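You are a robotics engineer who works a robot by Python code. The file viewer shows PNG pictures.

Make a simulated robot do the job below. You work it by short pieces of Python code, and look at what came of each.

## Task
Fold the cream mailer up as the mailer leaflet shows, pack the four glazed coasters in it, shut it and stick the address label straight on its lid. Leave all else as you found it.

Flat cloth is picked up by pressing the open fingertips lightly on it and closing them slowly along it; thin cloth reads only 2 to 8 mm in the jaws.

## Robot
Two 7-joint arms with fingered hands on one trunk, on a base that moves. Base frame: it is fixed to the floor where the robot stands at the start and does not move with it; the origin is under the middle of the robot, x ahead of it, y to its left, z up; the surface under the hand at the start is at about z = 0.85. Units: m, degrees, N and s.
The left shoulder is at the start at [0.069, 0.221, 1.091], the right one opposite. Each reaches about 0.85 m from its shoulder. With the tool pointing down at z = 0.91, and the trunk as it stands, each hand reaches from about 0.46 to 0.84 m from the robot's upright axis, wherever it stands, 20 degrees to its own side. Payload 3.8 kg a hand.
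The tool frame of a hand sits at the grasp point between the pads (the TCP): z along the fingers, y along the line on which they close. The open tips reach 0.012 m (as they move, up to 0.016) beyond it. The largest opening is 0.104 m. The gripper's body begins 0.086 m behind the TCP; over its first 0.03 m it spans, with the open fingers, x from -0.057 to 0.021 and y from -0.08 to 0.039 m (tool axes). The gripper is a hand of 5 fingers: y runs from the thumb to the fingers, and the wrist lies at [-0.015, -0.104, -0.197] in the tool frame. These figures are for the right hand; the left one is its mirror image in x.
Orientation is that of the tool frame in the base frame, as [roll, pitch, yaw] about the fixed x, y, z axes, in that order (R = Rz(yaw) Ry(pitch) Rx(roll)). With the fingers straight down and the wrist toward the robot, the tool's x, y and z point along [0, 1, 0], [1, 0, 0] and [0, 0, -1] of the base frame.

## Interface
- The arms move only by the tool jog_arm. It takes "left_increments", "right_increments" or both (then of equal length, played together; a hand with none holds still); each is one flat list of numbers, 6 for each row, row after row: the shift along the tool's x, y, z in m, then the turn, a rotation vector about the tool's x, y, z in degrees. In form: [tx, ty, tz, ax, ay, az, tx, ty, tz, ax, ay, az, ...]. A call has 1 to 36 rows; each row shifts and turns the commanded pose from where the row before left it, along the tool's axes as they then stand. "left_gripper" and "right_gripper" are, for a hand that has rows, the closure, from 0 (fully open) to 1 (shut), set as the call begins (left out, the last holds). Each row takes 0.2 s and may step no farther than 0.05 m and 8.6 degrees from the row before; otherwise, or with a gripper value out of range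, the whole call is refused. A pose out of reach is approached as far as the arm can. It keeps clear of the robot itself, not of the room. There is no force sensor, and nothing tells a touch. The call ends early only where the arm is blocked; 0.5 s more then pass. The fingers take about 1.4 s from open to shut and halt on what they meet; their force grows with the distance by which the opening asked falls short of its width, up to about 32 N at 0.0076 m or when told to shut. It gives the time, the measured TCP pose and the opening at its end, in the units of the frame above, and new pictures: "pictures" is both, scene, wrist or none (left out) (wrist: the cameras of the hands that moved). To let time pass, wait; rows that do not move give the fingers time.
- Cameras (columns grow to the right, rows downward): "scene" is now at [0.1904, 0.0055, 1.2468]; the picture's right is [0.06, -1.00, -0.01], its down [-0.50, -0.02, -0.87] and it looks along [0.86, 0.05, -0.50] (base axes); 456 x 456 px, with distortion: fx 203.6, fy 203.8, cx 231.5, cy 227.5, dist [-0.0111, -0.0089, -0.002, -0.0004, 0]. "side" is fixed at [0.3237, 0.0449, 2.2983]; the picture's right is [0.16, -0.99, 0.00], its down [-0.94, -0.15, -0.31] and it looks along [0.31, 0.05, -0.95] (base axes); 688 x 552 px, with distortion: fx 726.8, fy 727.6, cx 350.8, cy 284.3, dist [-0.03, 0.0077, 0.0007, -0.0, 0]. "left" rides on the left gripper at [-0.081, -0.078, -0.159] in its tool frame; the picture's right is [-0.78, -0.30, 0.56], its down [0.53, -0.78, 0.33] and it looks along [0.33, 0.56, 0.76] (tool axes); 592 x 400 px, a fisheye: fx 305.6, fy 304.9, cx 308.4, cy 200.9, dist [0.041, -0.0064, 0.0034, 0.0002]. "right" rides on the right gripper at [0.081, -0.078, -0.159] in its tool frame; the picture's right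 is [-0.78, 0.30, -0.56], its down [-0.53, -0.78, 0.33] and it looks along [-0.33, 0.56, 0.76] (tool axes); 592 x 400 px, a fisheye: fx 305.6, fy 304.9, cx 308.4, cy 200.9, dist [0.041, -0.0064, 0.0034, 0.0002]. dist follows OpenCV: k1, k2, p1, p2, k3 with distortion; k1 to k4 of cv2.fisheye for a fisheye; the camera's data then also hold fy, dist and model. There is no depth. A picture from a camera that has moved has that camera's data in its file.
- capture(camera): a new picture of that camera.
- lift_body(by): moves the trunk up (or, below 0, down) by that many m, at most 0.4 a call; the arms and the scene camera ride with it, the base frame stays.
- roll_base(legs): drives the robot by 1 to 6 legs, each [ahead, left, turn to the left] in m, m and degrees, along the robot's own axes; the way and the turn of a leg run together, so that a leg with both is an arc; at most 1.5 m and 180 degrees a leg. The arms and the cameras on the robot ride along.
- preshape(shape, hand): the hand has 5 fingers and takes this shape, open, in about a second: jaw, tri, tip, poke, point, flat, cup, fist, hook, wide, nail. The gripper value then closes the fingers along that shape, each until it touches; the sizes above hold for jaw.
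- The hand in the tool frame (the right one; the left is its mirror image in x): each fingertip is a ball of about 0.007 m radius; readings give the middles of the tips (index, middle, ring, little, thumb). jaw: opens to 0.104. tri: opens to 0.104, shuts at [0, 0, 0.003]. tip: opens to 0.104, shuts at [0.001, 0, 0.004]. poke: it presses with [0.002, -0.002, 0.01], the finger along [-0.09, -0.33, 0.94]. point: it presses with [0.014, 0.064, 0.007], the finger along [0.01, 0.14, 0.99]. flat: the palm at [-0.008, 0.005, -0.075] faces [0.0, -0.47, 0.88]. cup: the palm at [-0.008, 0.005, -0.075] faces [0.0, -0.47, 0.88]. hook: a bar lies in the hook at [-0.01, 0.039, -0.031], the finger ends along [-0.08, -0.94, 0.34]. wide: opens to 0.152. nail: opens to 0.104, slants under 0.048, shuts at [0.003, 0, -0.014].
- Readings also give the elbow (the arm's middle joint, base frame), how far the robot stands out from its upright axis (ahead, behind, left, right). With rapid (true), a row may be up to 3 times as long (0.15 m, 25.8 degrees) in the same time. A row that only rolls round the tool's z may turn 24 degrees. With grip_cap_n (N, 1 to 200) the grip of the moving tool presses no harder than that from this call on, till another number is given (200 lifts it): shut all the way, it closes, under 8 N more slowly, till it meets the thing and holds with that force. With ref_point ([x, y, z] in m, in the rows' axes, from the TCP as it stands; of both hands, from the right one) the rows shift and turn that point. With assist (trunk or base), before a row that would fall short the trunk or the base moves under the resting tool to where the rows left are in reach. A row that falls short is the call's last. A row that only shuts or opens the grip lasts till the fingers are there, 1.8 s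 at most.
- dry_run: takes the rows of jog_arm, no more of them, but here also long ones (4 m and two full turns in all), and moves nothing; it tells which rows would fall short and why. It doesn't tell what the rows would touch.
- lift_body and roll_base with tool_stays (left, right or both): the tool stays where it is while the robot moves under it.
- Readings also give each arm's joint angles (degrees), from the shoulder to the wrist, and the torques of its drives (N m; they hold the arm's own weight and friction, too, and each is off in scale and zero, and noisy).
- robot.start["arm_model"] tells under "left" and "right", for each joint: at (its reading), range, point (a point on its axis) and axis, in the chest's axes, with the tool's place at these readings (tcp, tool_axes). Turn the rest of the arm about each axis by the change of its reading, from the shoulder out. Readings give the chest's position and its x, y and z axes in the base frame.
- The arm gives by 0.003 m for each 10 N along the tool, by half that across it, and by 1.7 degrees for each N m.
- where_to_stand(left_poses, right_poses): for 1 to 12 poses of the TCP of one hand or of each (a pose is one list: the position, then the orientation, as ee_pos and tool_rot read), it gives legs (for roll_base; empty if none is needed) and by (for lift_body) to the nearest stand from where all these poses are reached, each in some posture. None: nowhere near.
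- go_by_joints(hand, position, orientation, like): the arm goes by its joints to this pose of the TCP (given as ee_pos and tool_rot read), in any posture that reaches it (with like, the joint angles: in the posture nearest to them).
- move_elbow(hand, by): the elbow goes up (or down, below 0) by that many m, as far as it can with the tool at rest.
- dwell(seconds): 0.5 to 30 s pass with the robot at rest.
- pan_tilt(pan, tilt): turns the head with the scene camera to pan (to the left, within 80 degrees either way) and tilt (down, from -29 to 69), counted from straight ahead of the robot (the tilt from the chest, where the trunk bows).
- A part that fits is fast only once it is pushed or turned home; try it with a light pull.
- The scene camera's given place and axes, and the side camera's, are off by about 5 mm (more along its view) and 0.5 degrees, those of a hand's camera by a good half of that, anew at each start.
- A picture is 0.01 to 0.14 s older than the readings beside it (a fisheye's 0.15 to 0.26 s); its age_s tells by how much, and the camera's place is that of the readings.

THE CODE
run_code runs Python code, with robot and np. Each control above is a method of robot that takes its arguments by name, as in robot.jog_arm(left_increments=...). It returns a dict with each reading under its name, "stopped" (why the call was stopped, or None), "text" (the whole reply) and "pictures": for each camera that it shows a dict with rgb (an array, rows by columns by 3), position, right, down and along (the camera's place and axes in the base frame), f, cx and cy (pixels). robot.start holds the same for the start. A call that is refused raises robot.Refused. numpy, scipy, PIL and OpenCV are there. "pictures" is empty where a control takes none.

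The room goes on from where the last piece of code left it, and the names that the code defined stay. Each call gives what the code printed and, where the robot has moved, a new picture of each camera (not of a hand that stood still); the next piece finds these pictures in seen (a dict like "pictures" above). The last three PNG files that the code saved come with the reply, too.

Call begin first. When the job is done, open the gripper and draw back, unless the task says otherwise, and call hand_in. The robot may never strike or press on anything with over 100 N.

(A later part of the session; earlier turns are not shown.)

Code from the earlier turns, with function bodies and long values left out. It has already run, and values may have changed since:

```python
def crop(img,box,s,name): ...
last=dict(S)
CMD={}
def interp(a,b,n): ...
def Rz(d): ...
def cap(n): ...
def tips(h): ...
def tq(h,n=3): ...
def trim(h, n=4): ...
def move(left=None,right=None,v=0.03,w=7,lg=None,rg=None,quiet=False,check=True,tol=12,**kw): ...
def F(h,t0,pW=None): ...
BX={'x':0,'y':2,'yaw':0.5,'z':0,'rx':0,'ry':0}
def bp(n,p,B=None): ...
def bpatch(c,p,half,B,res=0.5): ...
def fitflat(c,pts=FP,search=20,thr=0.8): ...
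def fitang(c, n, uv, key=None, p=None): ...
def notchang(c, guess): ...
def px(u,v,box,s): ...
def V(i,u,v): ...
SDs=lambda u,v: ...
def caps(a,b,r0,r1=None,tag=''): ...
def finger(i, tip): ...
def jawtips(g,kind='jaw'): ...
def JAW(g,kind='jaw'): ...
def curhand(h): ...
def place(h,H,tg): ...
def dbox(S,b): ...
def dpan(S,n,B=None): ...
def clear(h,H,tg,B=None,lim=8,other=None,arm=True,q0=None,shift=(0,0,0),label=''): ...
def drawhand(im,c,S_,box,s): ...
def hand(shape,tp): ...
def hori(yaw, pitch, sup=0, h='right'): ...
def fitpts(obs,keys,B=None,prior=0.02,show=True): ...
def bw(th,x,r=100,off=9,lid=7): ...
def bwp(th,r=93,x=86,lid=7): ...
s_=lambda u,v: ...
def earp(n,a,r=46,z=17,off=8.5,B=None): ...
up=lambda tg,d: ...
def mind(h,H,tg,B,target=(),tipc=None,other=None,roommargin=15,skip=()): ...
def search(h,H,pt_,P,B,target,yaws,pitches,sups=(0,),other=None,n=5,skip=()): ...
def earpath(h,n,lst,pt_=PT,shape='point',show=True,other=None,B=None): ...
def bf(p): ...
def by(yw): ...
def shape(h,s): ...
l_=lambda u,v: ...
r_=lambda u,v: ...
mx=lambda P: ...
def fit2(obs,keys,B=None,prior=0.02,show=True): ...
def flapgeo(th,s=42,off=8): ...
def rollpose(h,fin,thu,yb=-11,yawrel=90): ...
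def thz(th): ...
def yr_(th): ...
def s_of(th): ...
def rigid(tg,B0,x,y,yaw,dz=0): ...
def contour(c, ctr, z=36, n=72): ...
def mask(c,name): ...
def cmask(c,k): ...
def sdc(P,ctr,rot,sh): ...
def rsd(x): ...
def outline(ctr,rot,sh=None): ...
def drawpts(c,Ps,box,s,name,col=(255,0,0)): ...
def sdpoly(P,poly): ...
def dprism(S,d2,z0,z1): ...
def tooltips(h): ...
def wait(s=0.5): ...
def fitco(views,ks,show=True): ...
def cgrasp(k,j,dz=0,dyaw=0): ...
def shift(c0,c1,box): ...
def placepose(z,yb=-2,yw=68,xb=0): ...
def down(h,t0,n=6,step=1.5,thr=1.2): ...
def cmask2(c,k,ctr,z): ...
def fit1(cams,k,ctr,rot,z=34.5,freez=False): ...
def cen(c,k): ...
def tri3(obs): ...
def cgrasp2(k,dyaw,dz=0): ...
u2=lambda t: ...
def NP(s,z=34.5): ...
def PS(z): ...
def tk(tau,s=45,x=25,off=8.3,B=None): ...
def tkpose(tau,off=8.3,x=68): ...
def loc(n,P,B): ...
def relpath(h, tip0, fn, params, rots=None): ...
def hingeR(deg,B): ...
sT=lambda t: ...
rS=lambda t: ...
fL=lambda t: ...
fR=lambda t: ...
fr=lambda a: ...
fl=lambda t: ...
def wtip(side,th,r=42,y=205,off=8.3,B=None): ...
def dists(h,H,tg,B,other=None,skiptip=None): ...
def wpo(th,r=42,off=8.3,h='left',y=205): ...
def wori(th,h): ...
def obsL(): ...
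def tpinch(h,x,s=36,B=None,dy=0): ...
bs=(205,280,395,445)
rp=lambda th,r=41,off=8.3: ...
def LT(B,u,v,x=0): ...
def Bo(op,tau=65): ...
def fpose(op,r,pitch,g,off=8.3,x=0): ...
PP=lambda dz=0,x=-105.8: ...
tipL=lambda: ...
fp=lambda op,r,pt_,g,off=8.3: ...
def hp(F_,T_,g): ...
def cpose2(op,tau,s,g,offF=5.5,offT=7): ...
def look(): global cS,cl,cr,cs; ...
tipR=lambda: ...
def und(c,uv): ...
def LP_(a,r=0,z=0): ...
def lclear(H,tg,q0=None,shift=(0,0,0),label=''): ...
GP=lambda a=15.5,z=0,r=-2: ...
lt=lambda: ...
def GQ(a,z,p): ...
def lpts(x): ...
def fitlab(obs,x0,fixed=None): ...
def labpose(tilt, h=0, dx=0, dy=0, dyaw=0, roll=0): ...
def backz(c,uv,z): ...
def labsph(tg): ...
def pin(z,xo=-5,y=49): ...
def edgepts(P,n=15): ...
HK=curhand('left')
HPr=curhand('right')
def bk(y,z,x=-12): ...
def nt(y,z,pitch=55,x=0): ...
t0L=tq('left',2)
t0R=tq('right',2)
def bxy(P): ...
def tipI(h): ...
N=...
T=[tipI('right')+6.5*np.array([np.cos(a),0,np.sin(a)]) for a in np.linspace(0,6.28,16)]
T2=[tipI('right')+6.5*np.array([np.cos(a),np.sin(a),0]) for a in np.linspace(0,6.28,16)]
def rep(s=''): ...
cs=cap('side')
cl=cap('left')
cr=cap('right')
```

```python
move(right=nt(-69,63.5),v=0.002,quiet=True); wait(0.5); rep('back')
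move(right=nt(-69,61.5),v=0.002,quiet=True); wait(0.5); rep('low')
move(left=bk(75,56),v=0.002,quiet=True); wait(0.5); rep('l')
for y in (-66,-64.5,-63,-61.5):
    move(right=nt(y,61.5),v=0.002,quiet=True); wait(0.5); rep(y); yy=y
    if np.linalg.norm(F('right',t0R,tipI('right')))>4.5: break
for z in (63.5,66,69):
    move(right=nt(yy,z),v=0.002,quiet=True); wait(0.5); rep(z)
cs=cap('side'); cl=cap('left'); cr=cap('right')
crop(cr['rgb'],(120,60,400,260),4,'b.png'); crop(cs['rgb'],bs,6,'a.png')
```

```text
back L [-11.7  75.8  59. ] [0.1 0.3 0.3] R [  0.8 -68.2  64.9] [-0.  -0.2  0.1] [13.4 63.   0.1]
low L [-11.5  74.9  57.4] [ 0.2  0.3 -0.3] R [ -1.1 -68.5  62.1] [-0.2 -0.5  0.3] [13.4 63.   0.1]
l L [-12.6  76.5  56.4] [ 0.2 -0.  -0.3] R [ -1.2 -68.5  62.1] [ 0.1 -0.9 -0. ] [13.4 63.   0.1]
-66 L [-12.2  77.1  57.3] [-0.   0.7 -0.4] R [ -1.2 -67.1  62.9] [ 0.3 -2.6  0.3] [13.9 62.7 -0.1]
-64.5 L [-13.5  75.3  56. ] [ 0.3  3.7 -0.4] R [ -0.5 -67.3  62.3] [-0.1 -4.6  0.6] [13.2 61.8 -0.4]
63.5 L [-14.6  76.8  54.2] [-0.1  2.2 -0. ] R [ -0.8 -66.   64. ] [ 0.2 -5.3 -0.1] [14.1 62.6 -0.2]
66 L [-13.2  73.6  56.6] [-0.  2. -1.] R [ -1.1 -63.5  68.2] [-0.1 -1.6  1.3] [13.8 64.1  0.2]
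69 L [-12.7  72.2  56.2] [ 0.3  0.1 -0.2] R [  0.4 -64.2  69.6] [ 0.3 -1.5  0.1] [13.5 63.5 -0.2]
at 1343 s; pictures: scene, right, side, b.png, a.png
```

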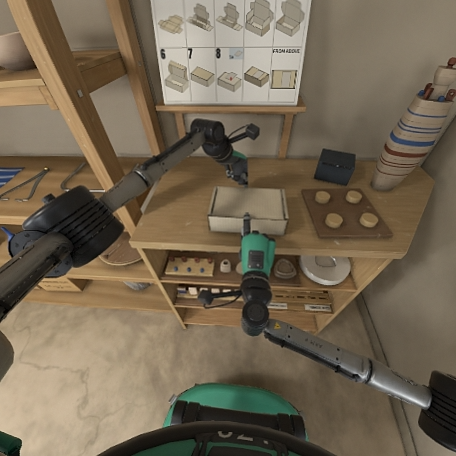

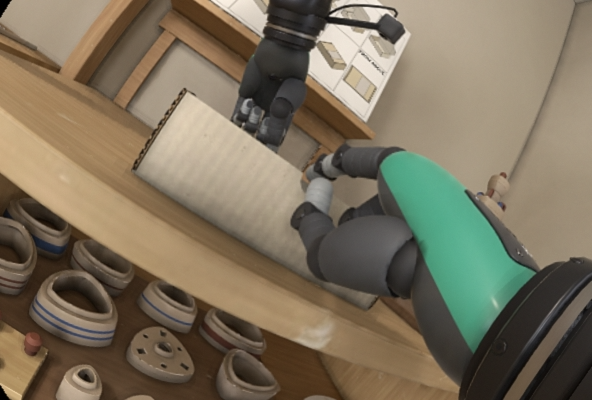

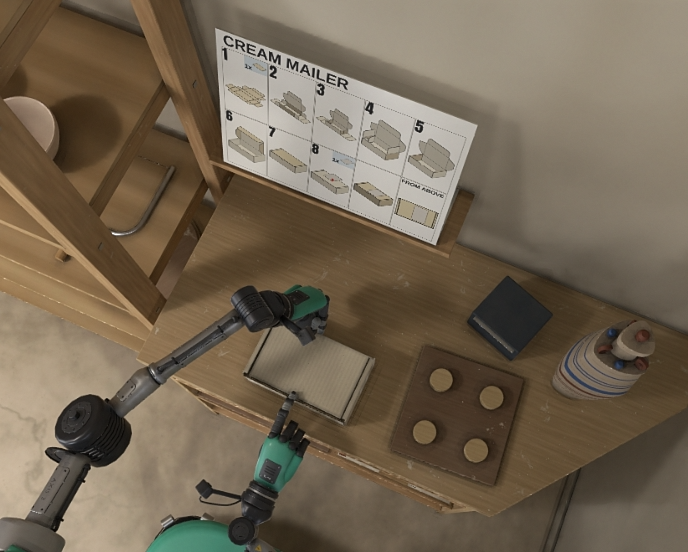

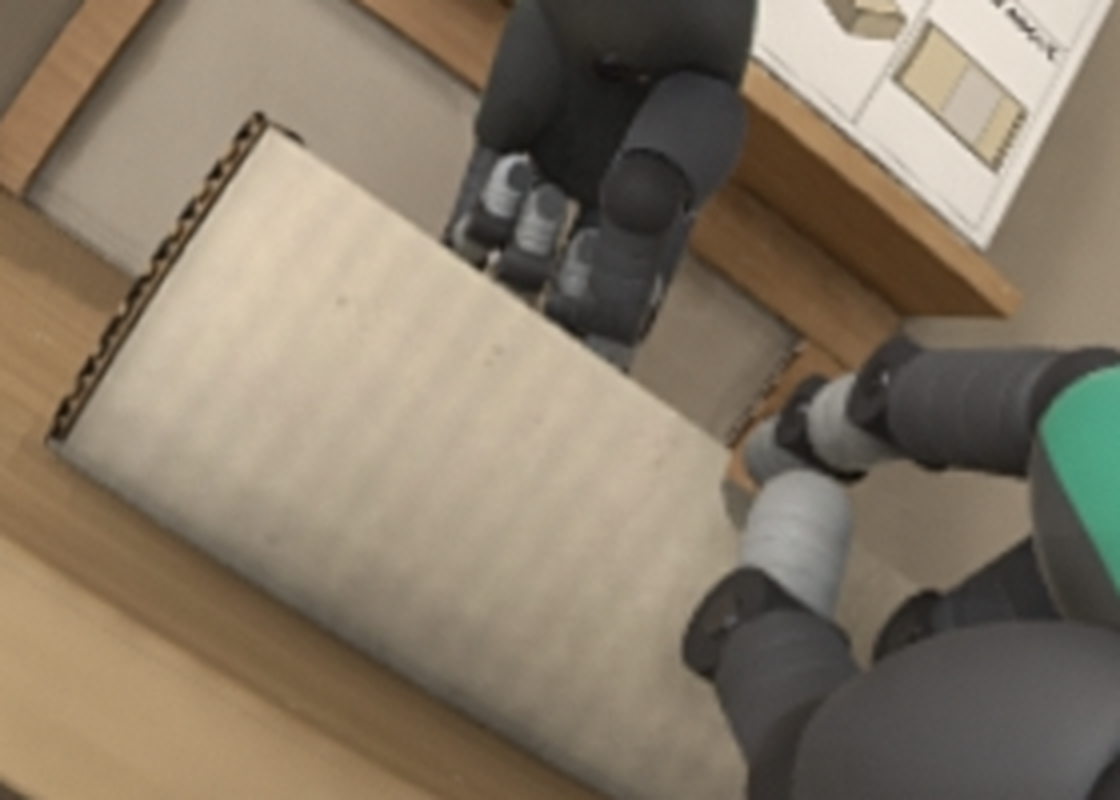

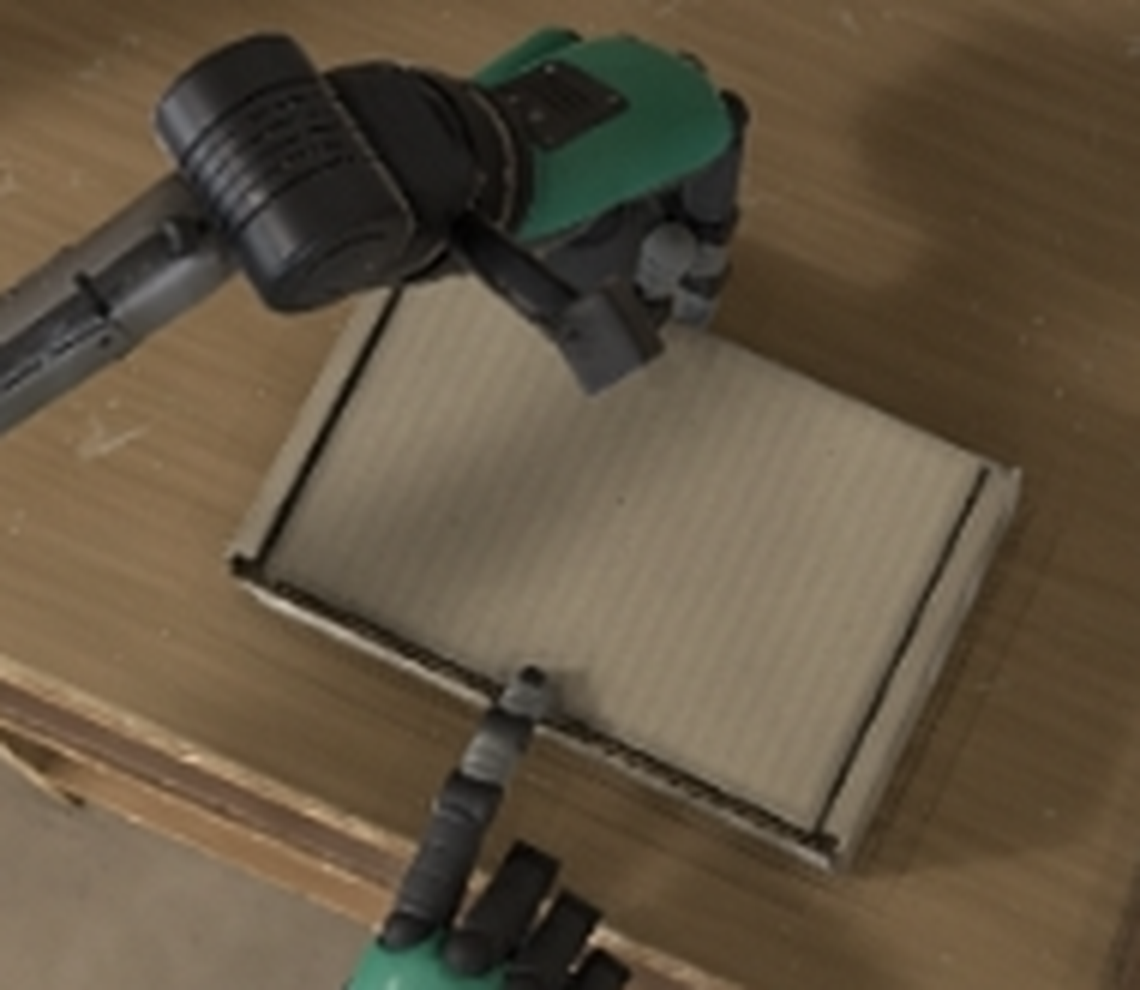

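```python
move(right=[nt(-70,72),nt(-100,75),nt(-110,95,45,10)],left=bk(82,56),v=0.01)
wait(0.5)
cs=cap('side'); cl=cap('left'); cr=cap('right')
crop(cr['rgb'],(80,100,420,340),3.5,'b.png'); crop(cs['rgb'],bs,6,'a.png'); crop(cl['rgb'],(150,50,592,400),2.6,'c.png')
print(np.array(last['left_fingertips'][0])*1000)
```

```text
left at [68.3 77.  58.8] dev [ 0.2 -2.   0.3] [-0.3  0.2  0.1] w 0.0001 q [78.3, 10.3, -58.1, 46.2, 63.6, -63.4, 22.3]
right at [ 101.6 -157.6   51.6] dev [ 0.2  0.7 -0.3] [-0.4 -0.3  0.3] w 0.0 q [26.7, 28.9, -68.5, 125.6, -49.0, -79.3, 74.0]
[-2.8  0.2  3.5]
at 1346 s; pictures: scene, right, left, side, b.png, a.png, c.png
```

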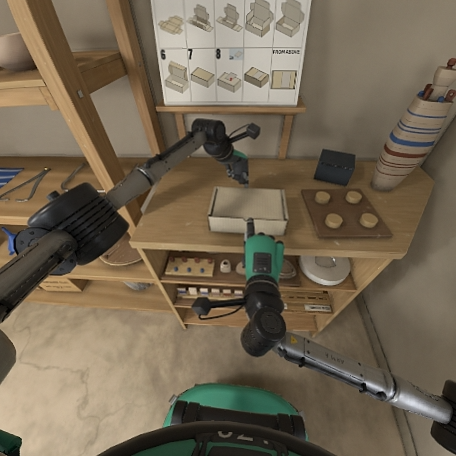

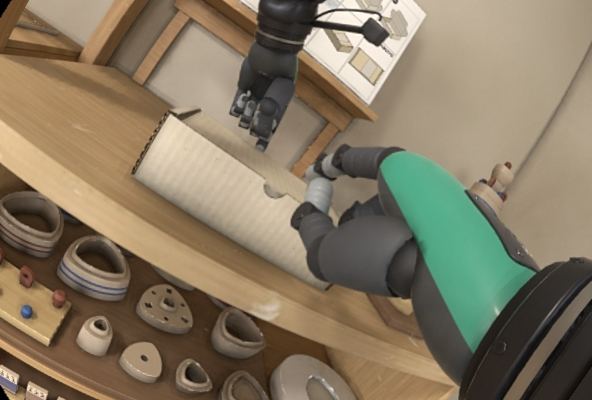

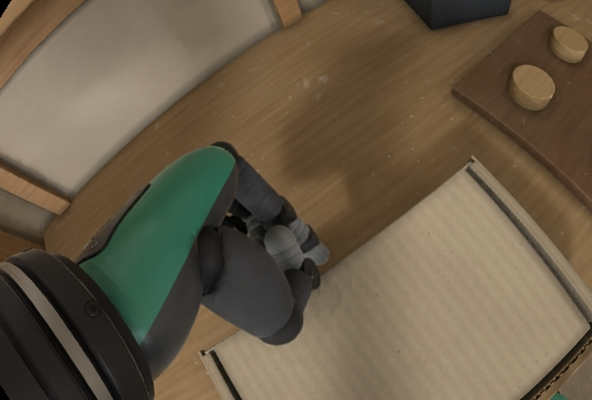

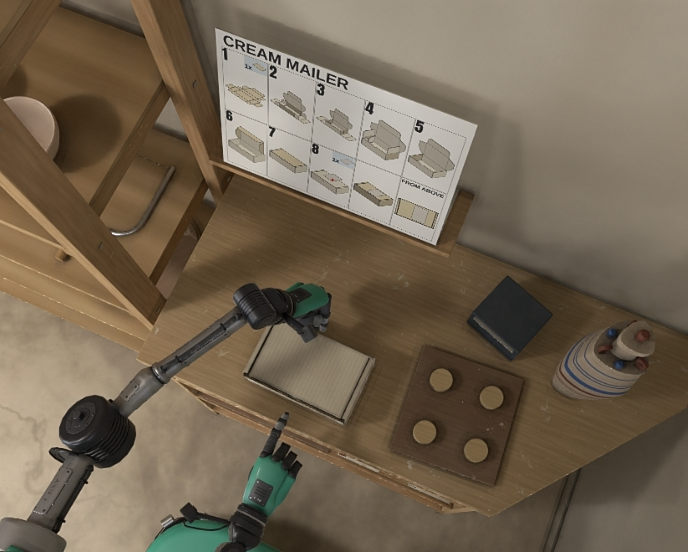

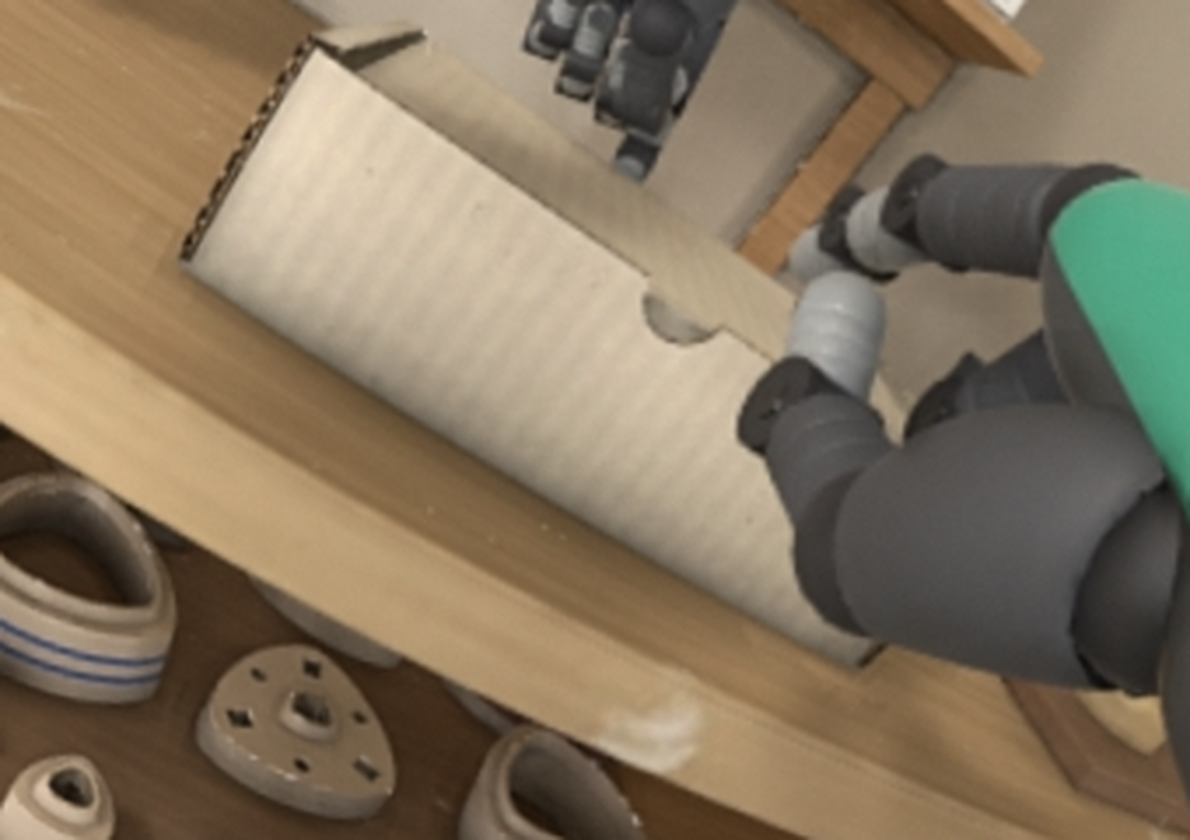

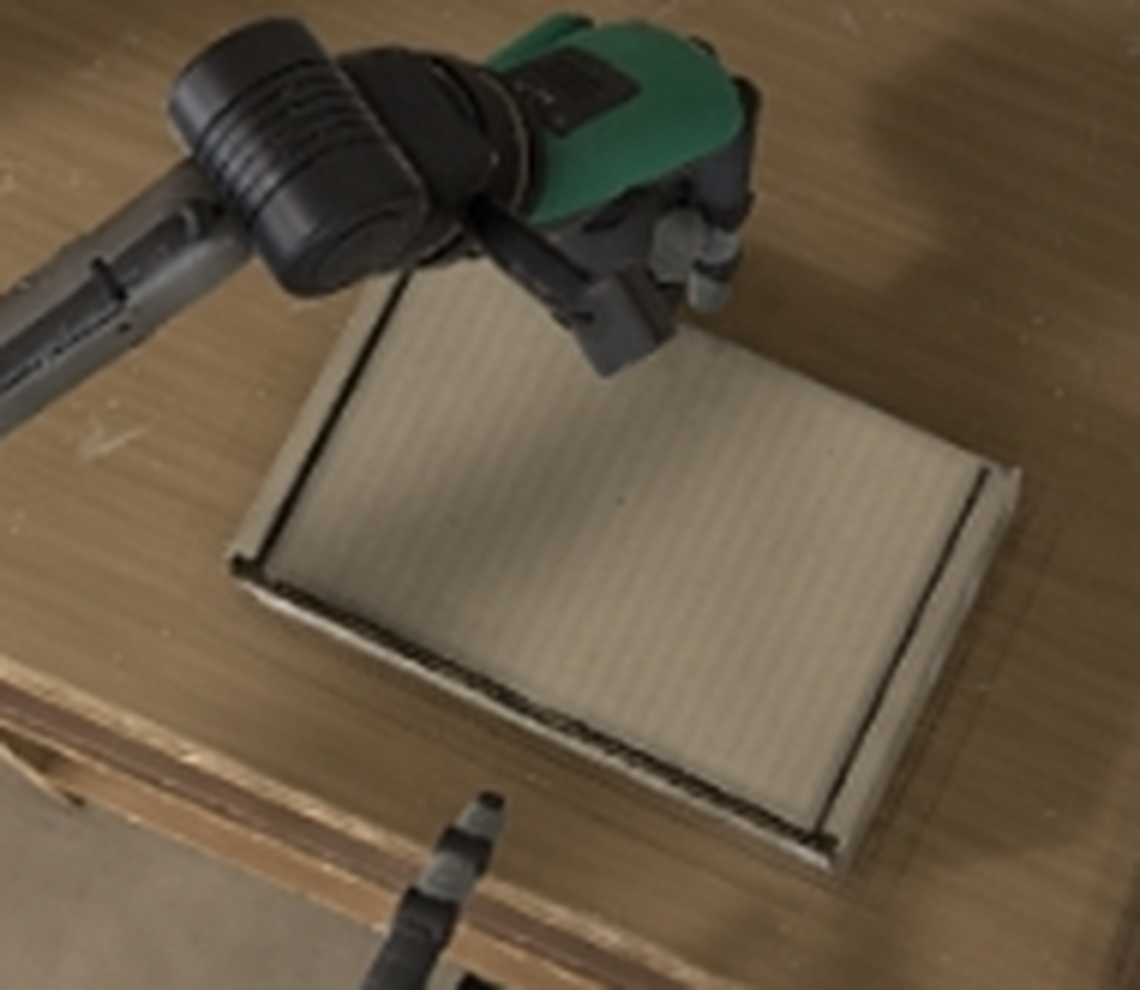

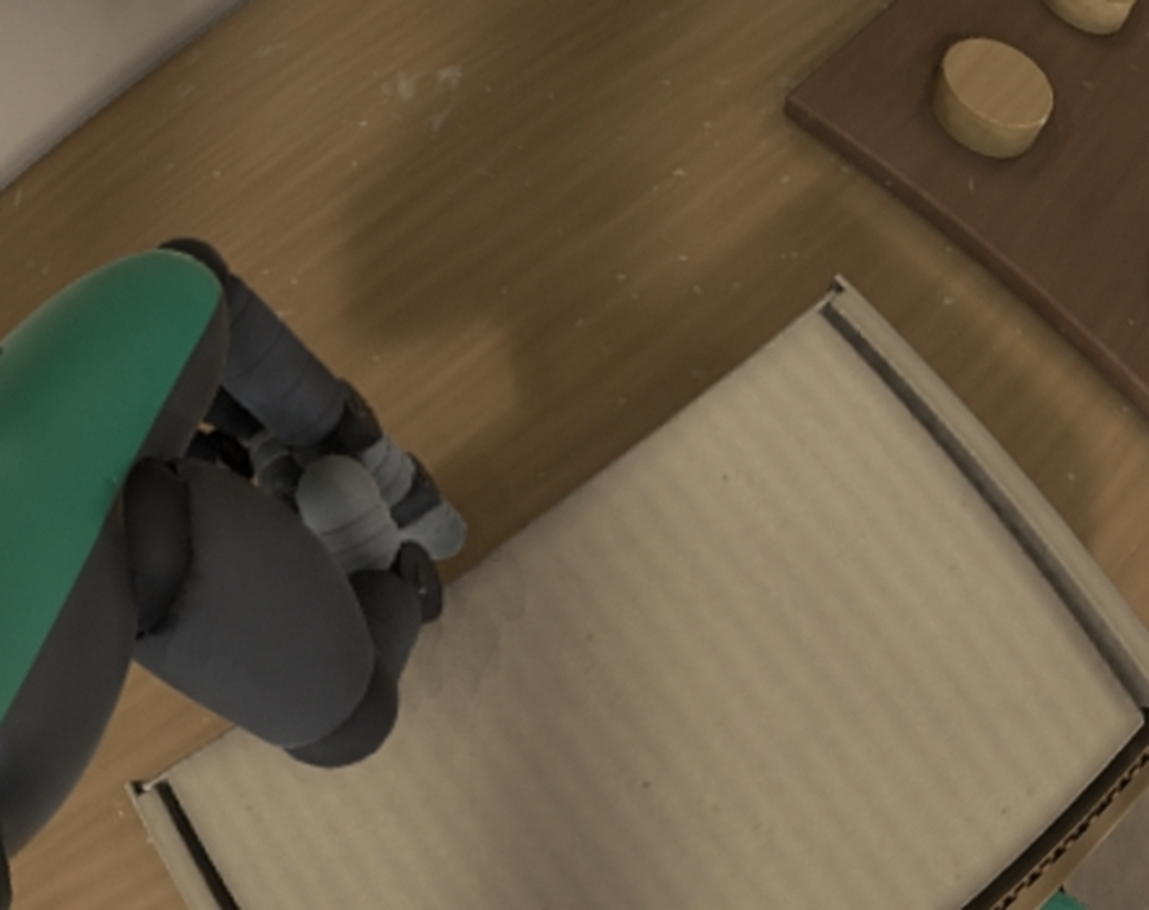

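```python
q=None
for s,e in ((CMD['right'],nt(-95,80,20)),(nt(-95,80,20),nt(-73,63,20))):
    for tg in interp(s,e,3): q=clear('right',HPr,tg,BX,lim=12,q0=q,other=place('left',HK,CMD['left']))
move(right=nt(-95,80,20),v=0.01,w=5); trim('right')
move(right=nt(-80,63,20),left=bk(77,56),v=0.005); wait(0.5)
t0L=tq('left',2); t0R=tq('right',2); rep('0')
for y in (-75,-73,-71.5,-70):
    move(right=nt(y,62.5,20),v=0.003,quiet=True); wait(0.5); rep(y)
cs=cap('side'); cl=cap('left'); cr=cap('right')
crop(cr['rgb'],(200,100,400,260),6,'b.png'); crop(cs['rgb'],bs,6,'a.png')
```

```text
r [98, -158, 54] q[28, 27, -65, 128, -38, -83, 67] 
 r [95, -158, 57] q[30, 23, -60, 128, -27, -88, 61] 
 r [91, -157, 59] q[32, 19, -56, 127, -17, -94, 56] 
 r [92, -150, 53] q[32, 20, -56, 125, -16, -92, 57] 
 r [92, -143, 48] q[32, 20, -56, 123, -16, -91, 57] front/i 6; lid/i 10; tuck/i 10
 r [92, -135, 42] q[33, 20, -55, 122, -16, -89, 57] front/i -1; lid/i 2; tuck/i 2
right at [  91.1 -158.8   58.5] dev [-0.4 -1.6 -0.6] [-0.5 -0.1  0.3] w 0.0 q [31.8, 18.6, -55.6, 126.8, -16.6, -94.1, 55.1]
right trim [-0.5 -0.3 -0.9] [-0.3  0.   0.3]
left at [67.4 72.1 59. ] dev [-0.6 -1.9  0.5] [-0.3  0.2  0.1] w 0.0001 q [77.7, 11.6, -58.2, 49.1, 63.2, -64.0, 23.8]
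right at [  91.7 -144.1   42.1] dev [-0.1 -1.9 -0. ] [ 0.1 -0.1 -0.2] w 0.0 q [31.3, 19.0, -55.5, 123.1, -17.4, -90.0, 56.6]
0 L [-11.1  75.5  56.8] [-0. -0.  0.] R [  0.7 -79.8  64.4] [ 0.   0.4 -0.1] [13.5 63.5 -0.2]
-75 L [-11.1  75.6  56.7] [-0.  -0.   0.1] R [  1.9 -73.1  63.4] [-0.1  0.1 -0.2] [13.5 63.5 -0.2]
-73 L [-11.   75.4  56.9] [-0.  0.  0.] R [  1.5 -71.9  63.1] [ 0.  -1.   0.3] [13.9 61.6  0.4]
-71.5 L [-11.   75.4  57. ] [-0.  -0.1 -0. ] R [  0.2 -70.4  62.1] [ 0.3 -0.9  0.3] [13.9 61.6  0.4]
-70 L [-11.1  75.5  56.9] [-0.1  0.1  0.2] R [  1.6 -70.4  64.8] [-0.1 -1.  -0.3] [14.1 61.8 -1.9]
at 1359 s; pictures: scene, right, left, side, b.png, a.png
```

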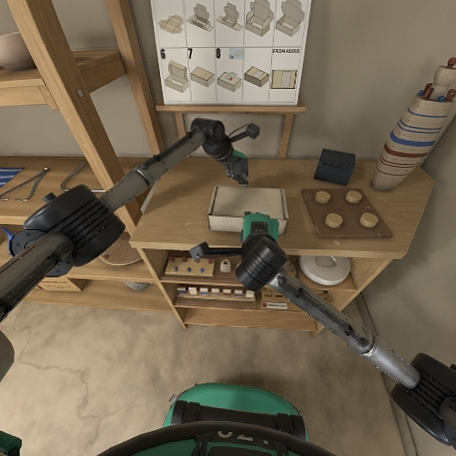

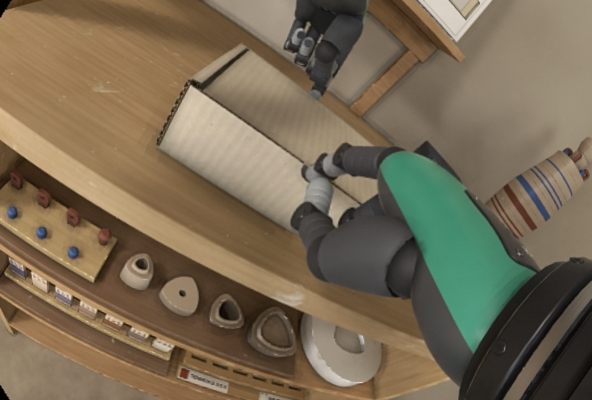

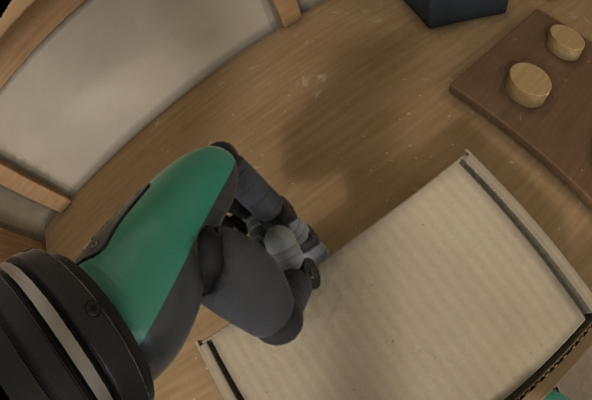

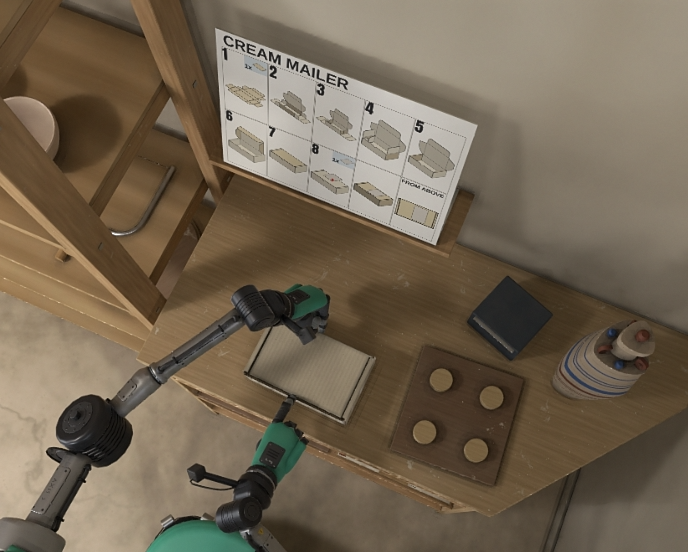

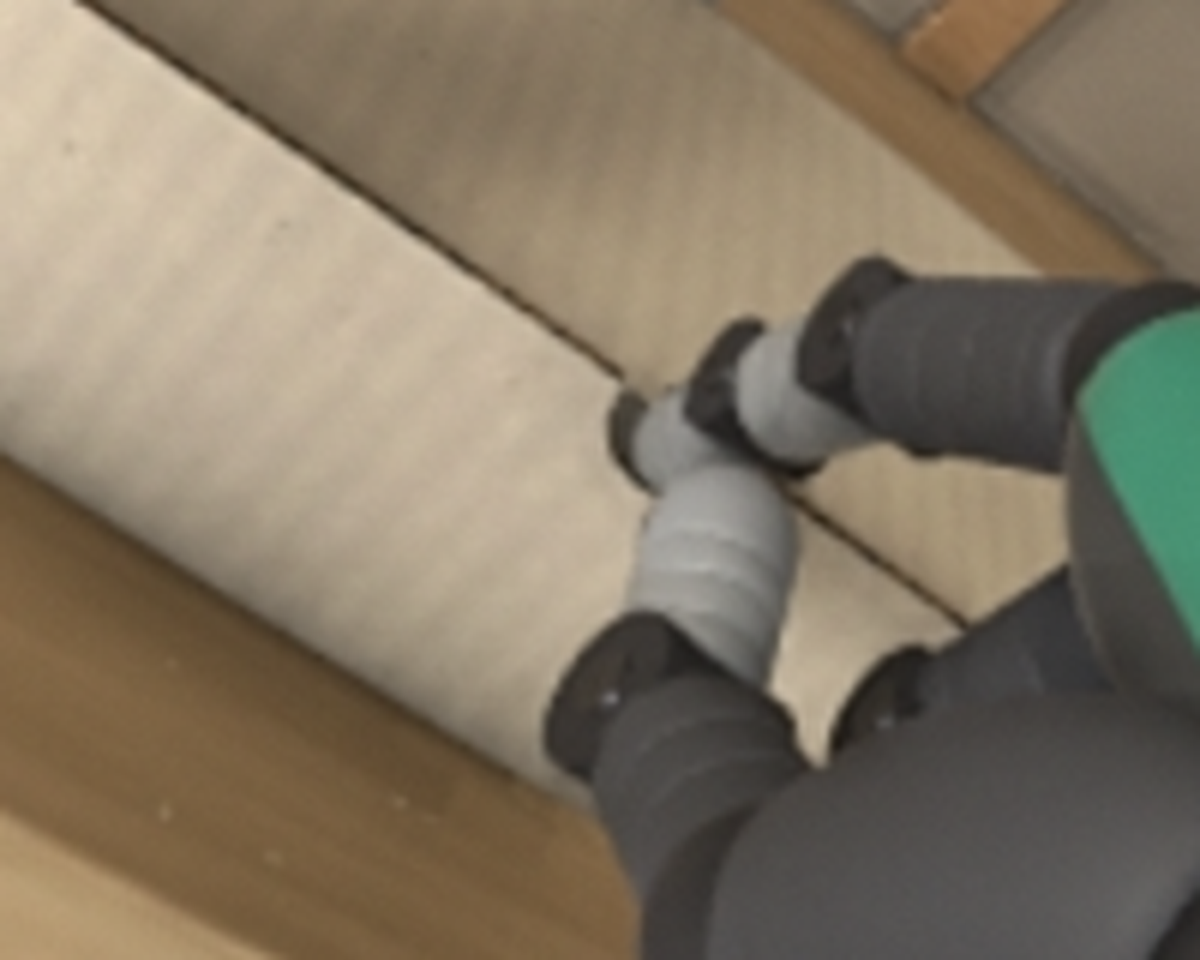

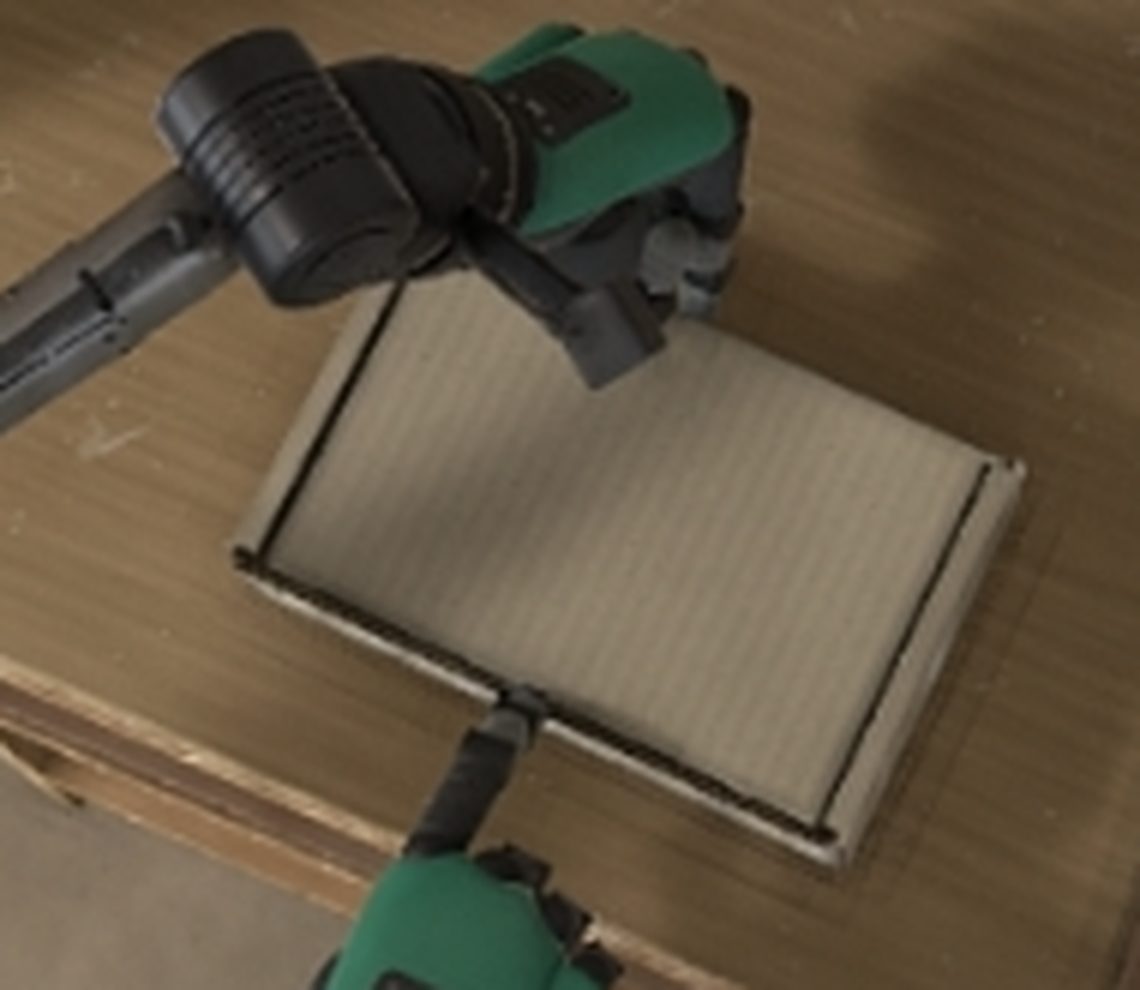

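```python
for y in (-68,-66,-64,-62):
    move(right=nt(y,62,20),v=0.003,quiet=True); rep(y); yy=y
    if np.linalg.norm(F('right',t0R,tipI('right')))>4: break
cr0=cap('right')
for z in (64.5,67):
    move(right=nt(yy,z,20),v=0.003,quiet=True,check=False); rep(z)
wait(0.5)
cs=cap('side'); cl=cap('left'); cr=cap('right')
crop(np.hstack([cr0['rgb'][40:260,140:380],cr['rgb'][40:260,140:380]]),(0,0,480,220),3,'b.png'); crop(cs['rgb'],bs,6,'a.png')
```

```text
-68 L [-12.3  76.2  57. ] [-0.1  0.7  0.3] R [ -0.3 -68.   62.8] [ 0.2 -2.9  0.1] [13.9 61.7  0.8]
-66 L [-12.9  78.2  57.5] [-0.4  1.1  0.4] R [  0.9 -65.9  62.4] [-0.2 -2.8 -0.1] [13.9 62.5  0.6]
-64 L [-12.6  78.3  56.3] [-0.3  2.3  0.2] R [  1.6 -65.6  63.2] [ 0.4 -4.8  0.1] [12.7 60.9  0.1]
64.5 L [-12.2  78.4  57.8] [-0.5  2.6  0.3] R [  0.5 -64.7  63.7] [ 0.2 -4.  -1.2] [13.3 61.5  1.1]
67 L [-12.3  78.6  57.7] [-0.7  3.5  0.1] R [  1.1 -64.5  66.5] [ 1.  -6.3 -0.3] [14.  63.  -0.1]
at 1364 s; pictures: scene, right, side, b.png, a.png
```

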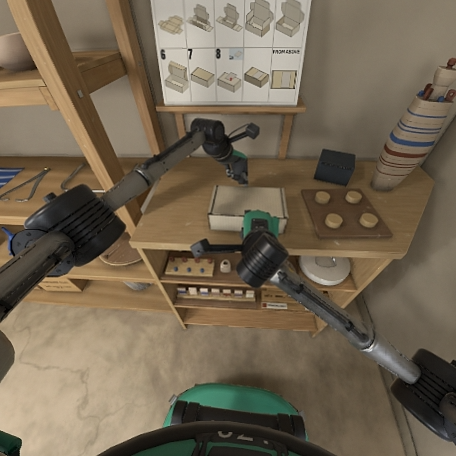

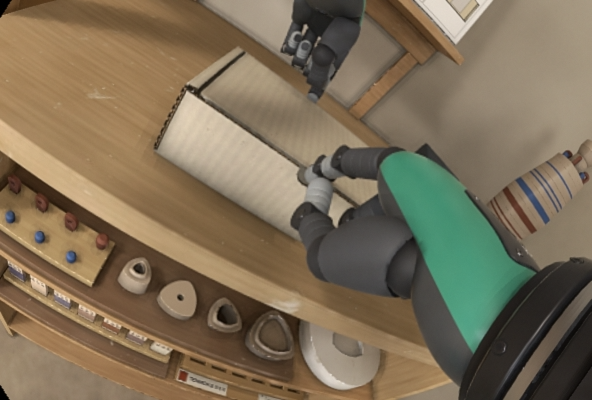

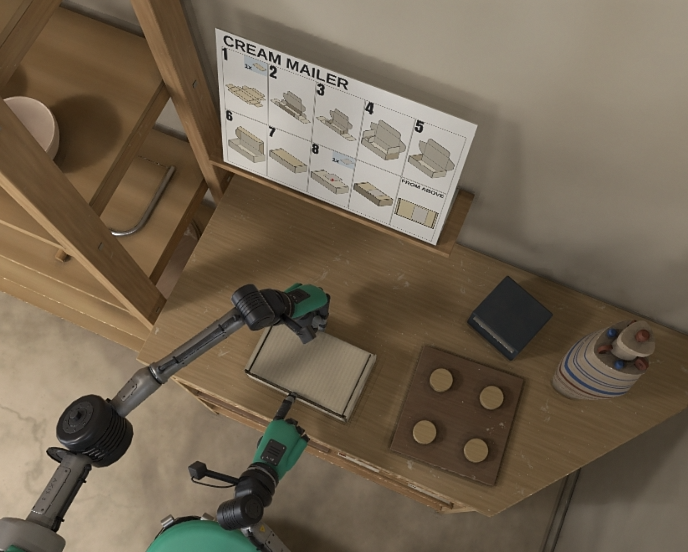

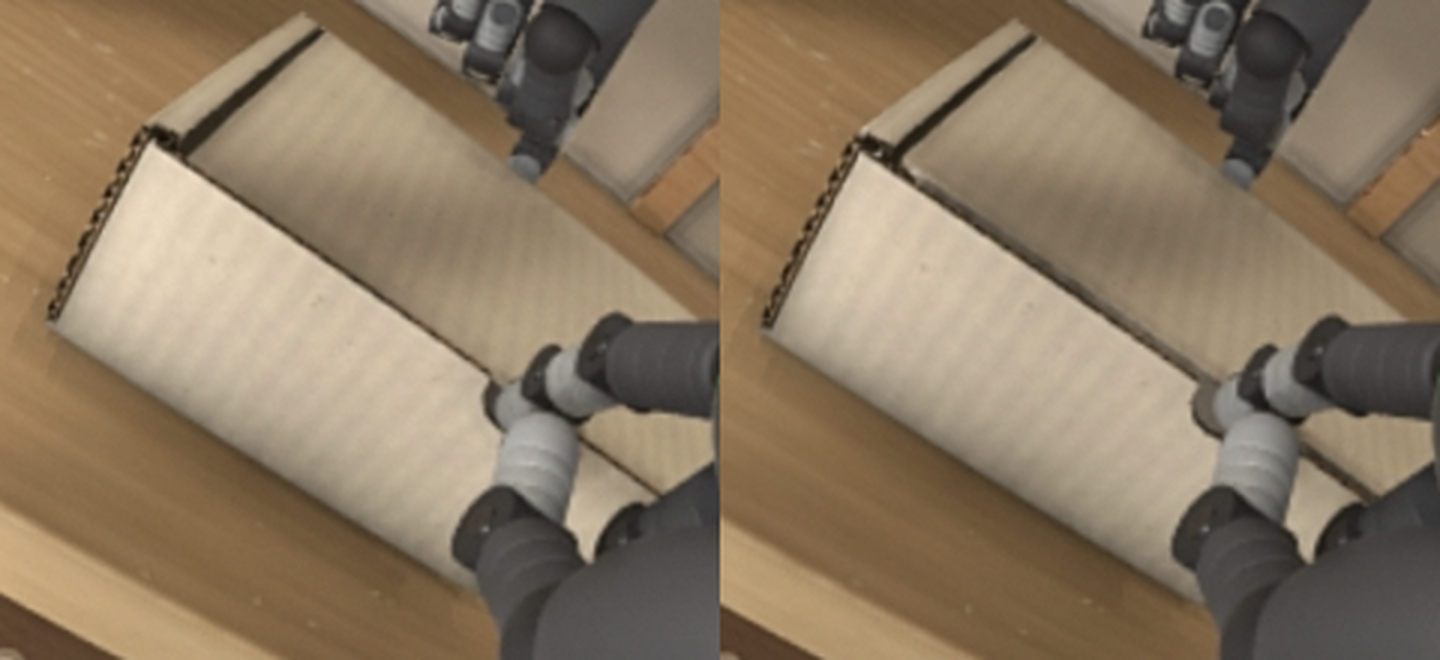

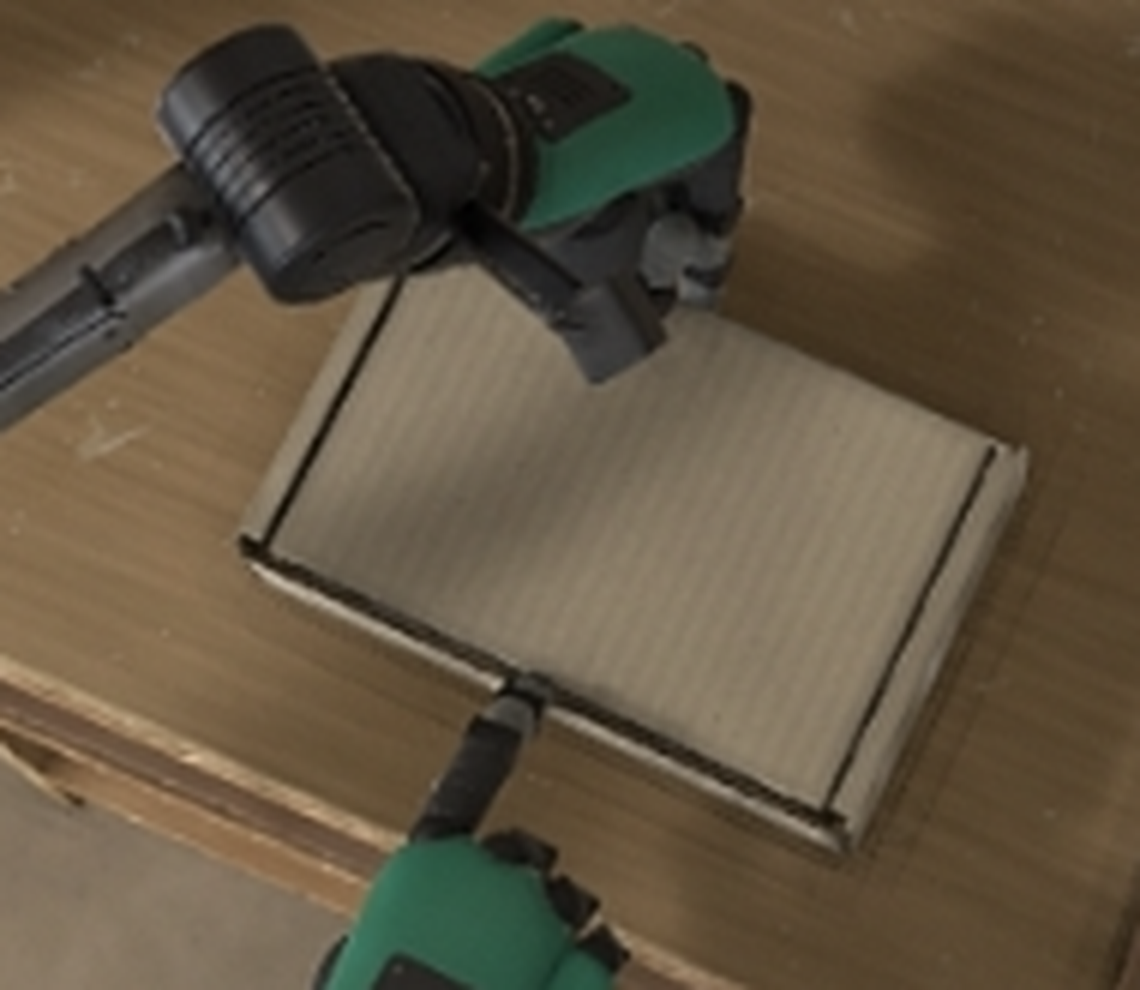

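```python
for z in (71,75,80,85):
    move(right=nt(-64.5+(z-64)**2/260,z,20),v=0.004,quiet=True,check=False); rep(z)
    if abs(F('right',t0R,tipI('right'))[1])<0.8: break
wait(0.5)
cs=cap('side'); cl=cap('left'); cr=cap('right')
crop(cr['rgb'],(120,20,420,280),4,'b.png'); crop(cs['rgb'],bs,6,'a.png')
```

```text
71 L [-12.9  77.6  57.4] [-0.5  4.1  0.1] R [  0.3 -64.6  69.5] [ 0.5 -5.9 -0.7] [13.3 62.2  0.2]
75 L [-12.9  77.9  57.5] [-0.5  4.8  0.3] R [ -0.7 -63.8  73.9] [ 0.8 -6.4 -0.7] [14.2 63.1 -0.1]
80 L [-12.4  78.3  57.8] [-0.5  4.3 -0.3] R [  0.3 -64.2  81.8] [ 1.3 -7.6  0.1] [14.3 62.9 -1.1]
85 L [-12.5  78.6  57.7] [-0.2  5.1 -0.5] R [  1.1 -62.7  83.6] [ 1.  -7.  -0.1] [13.7 62.3  0.2]
at 1367 s; pictures: scene, right, side, b.png, a.png
```

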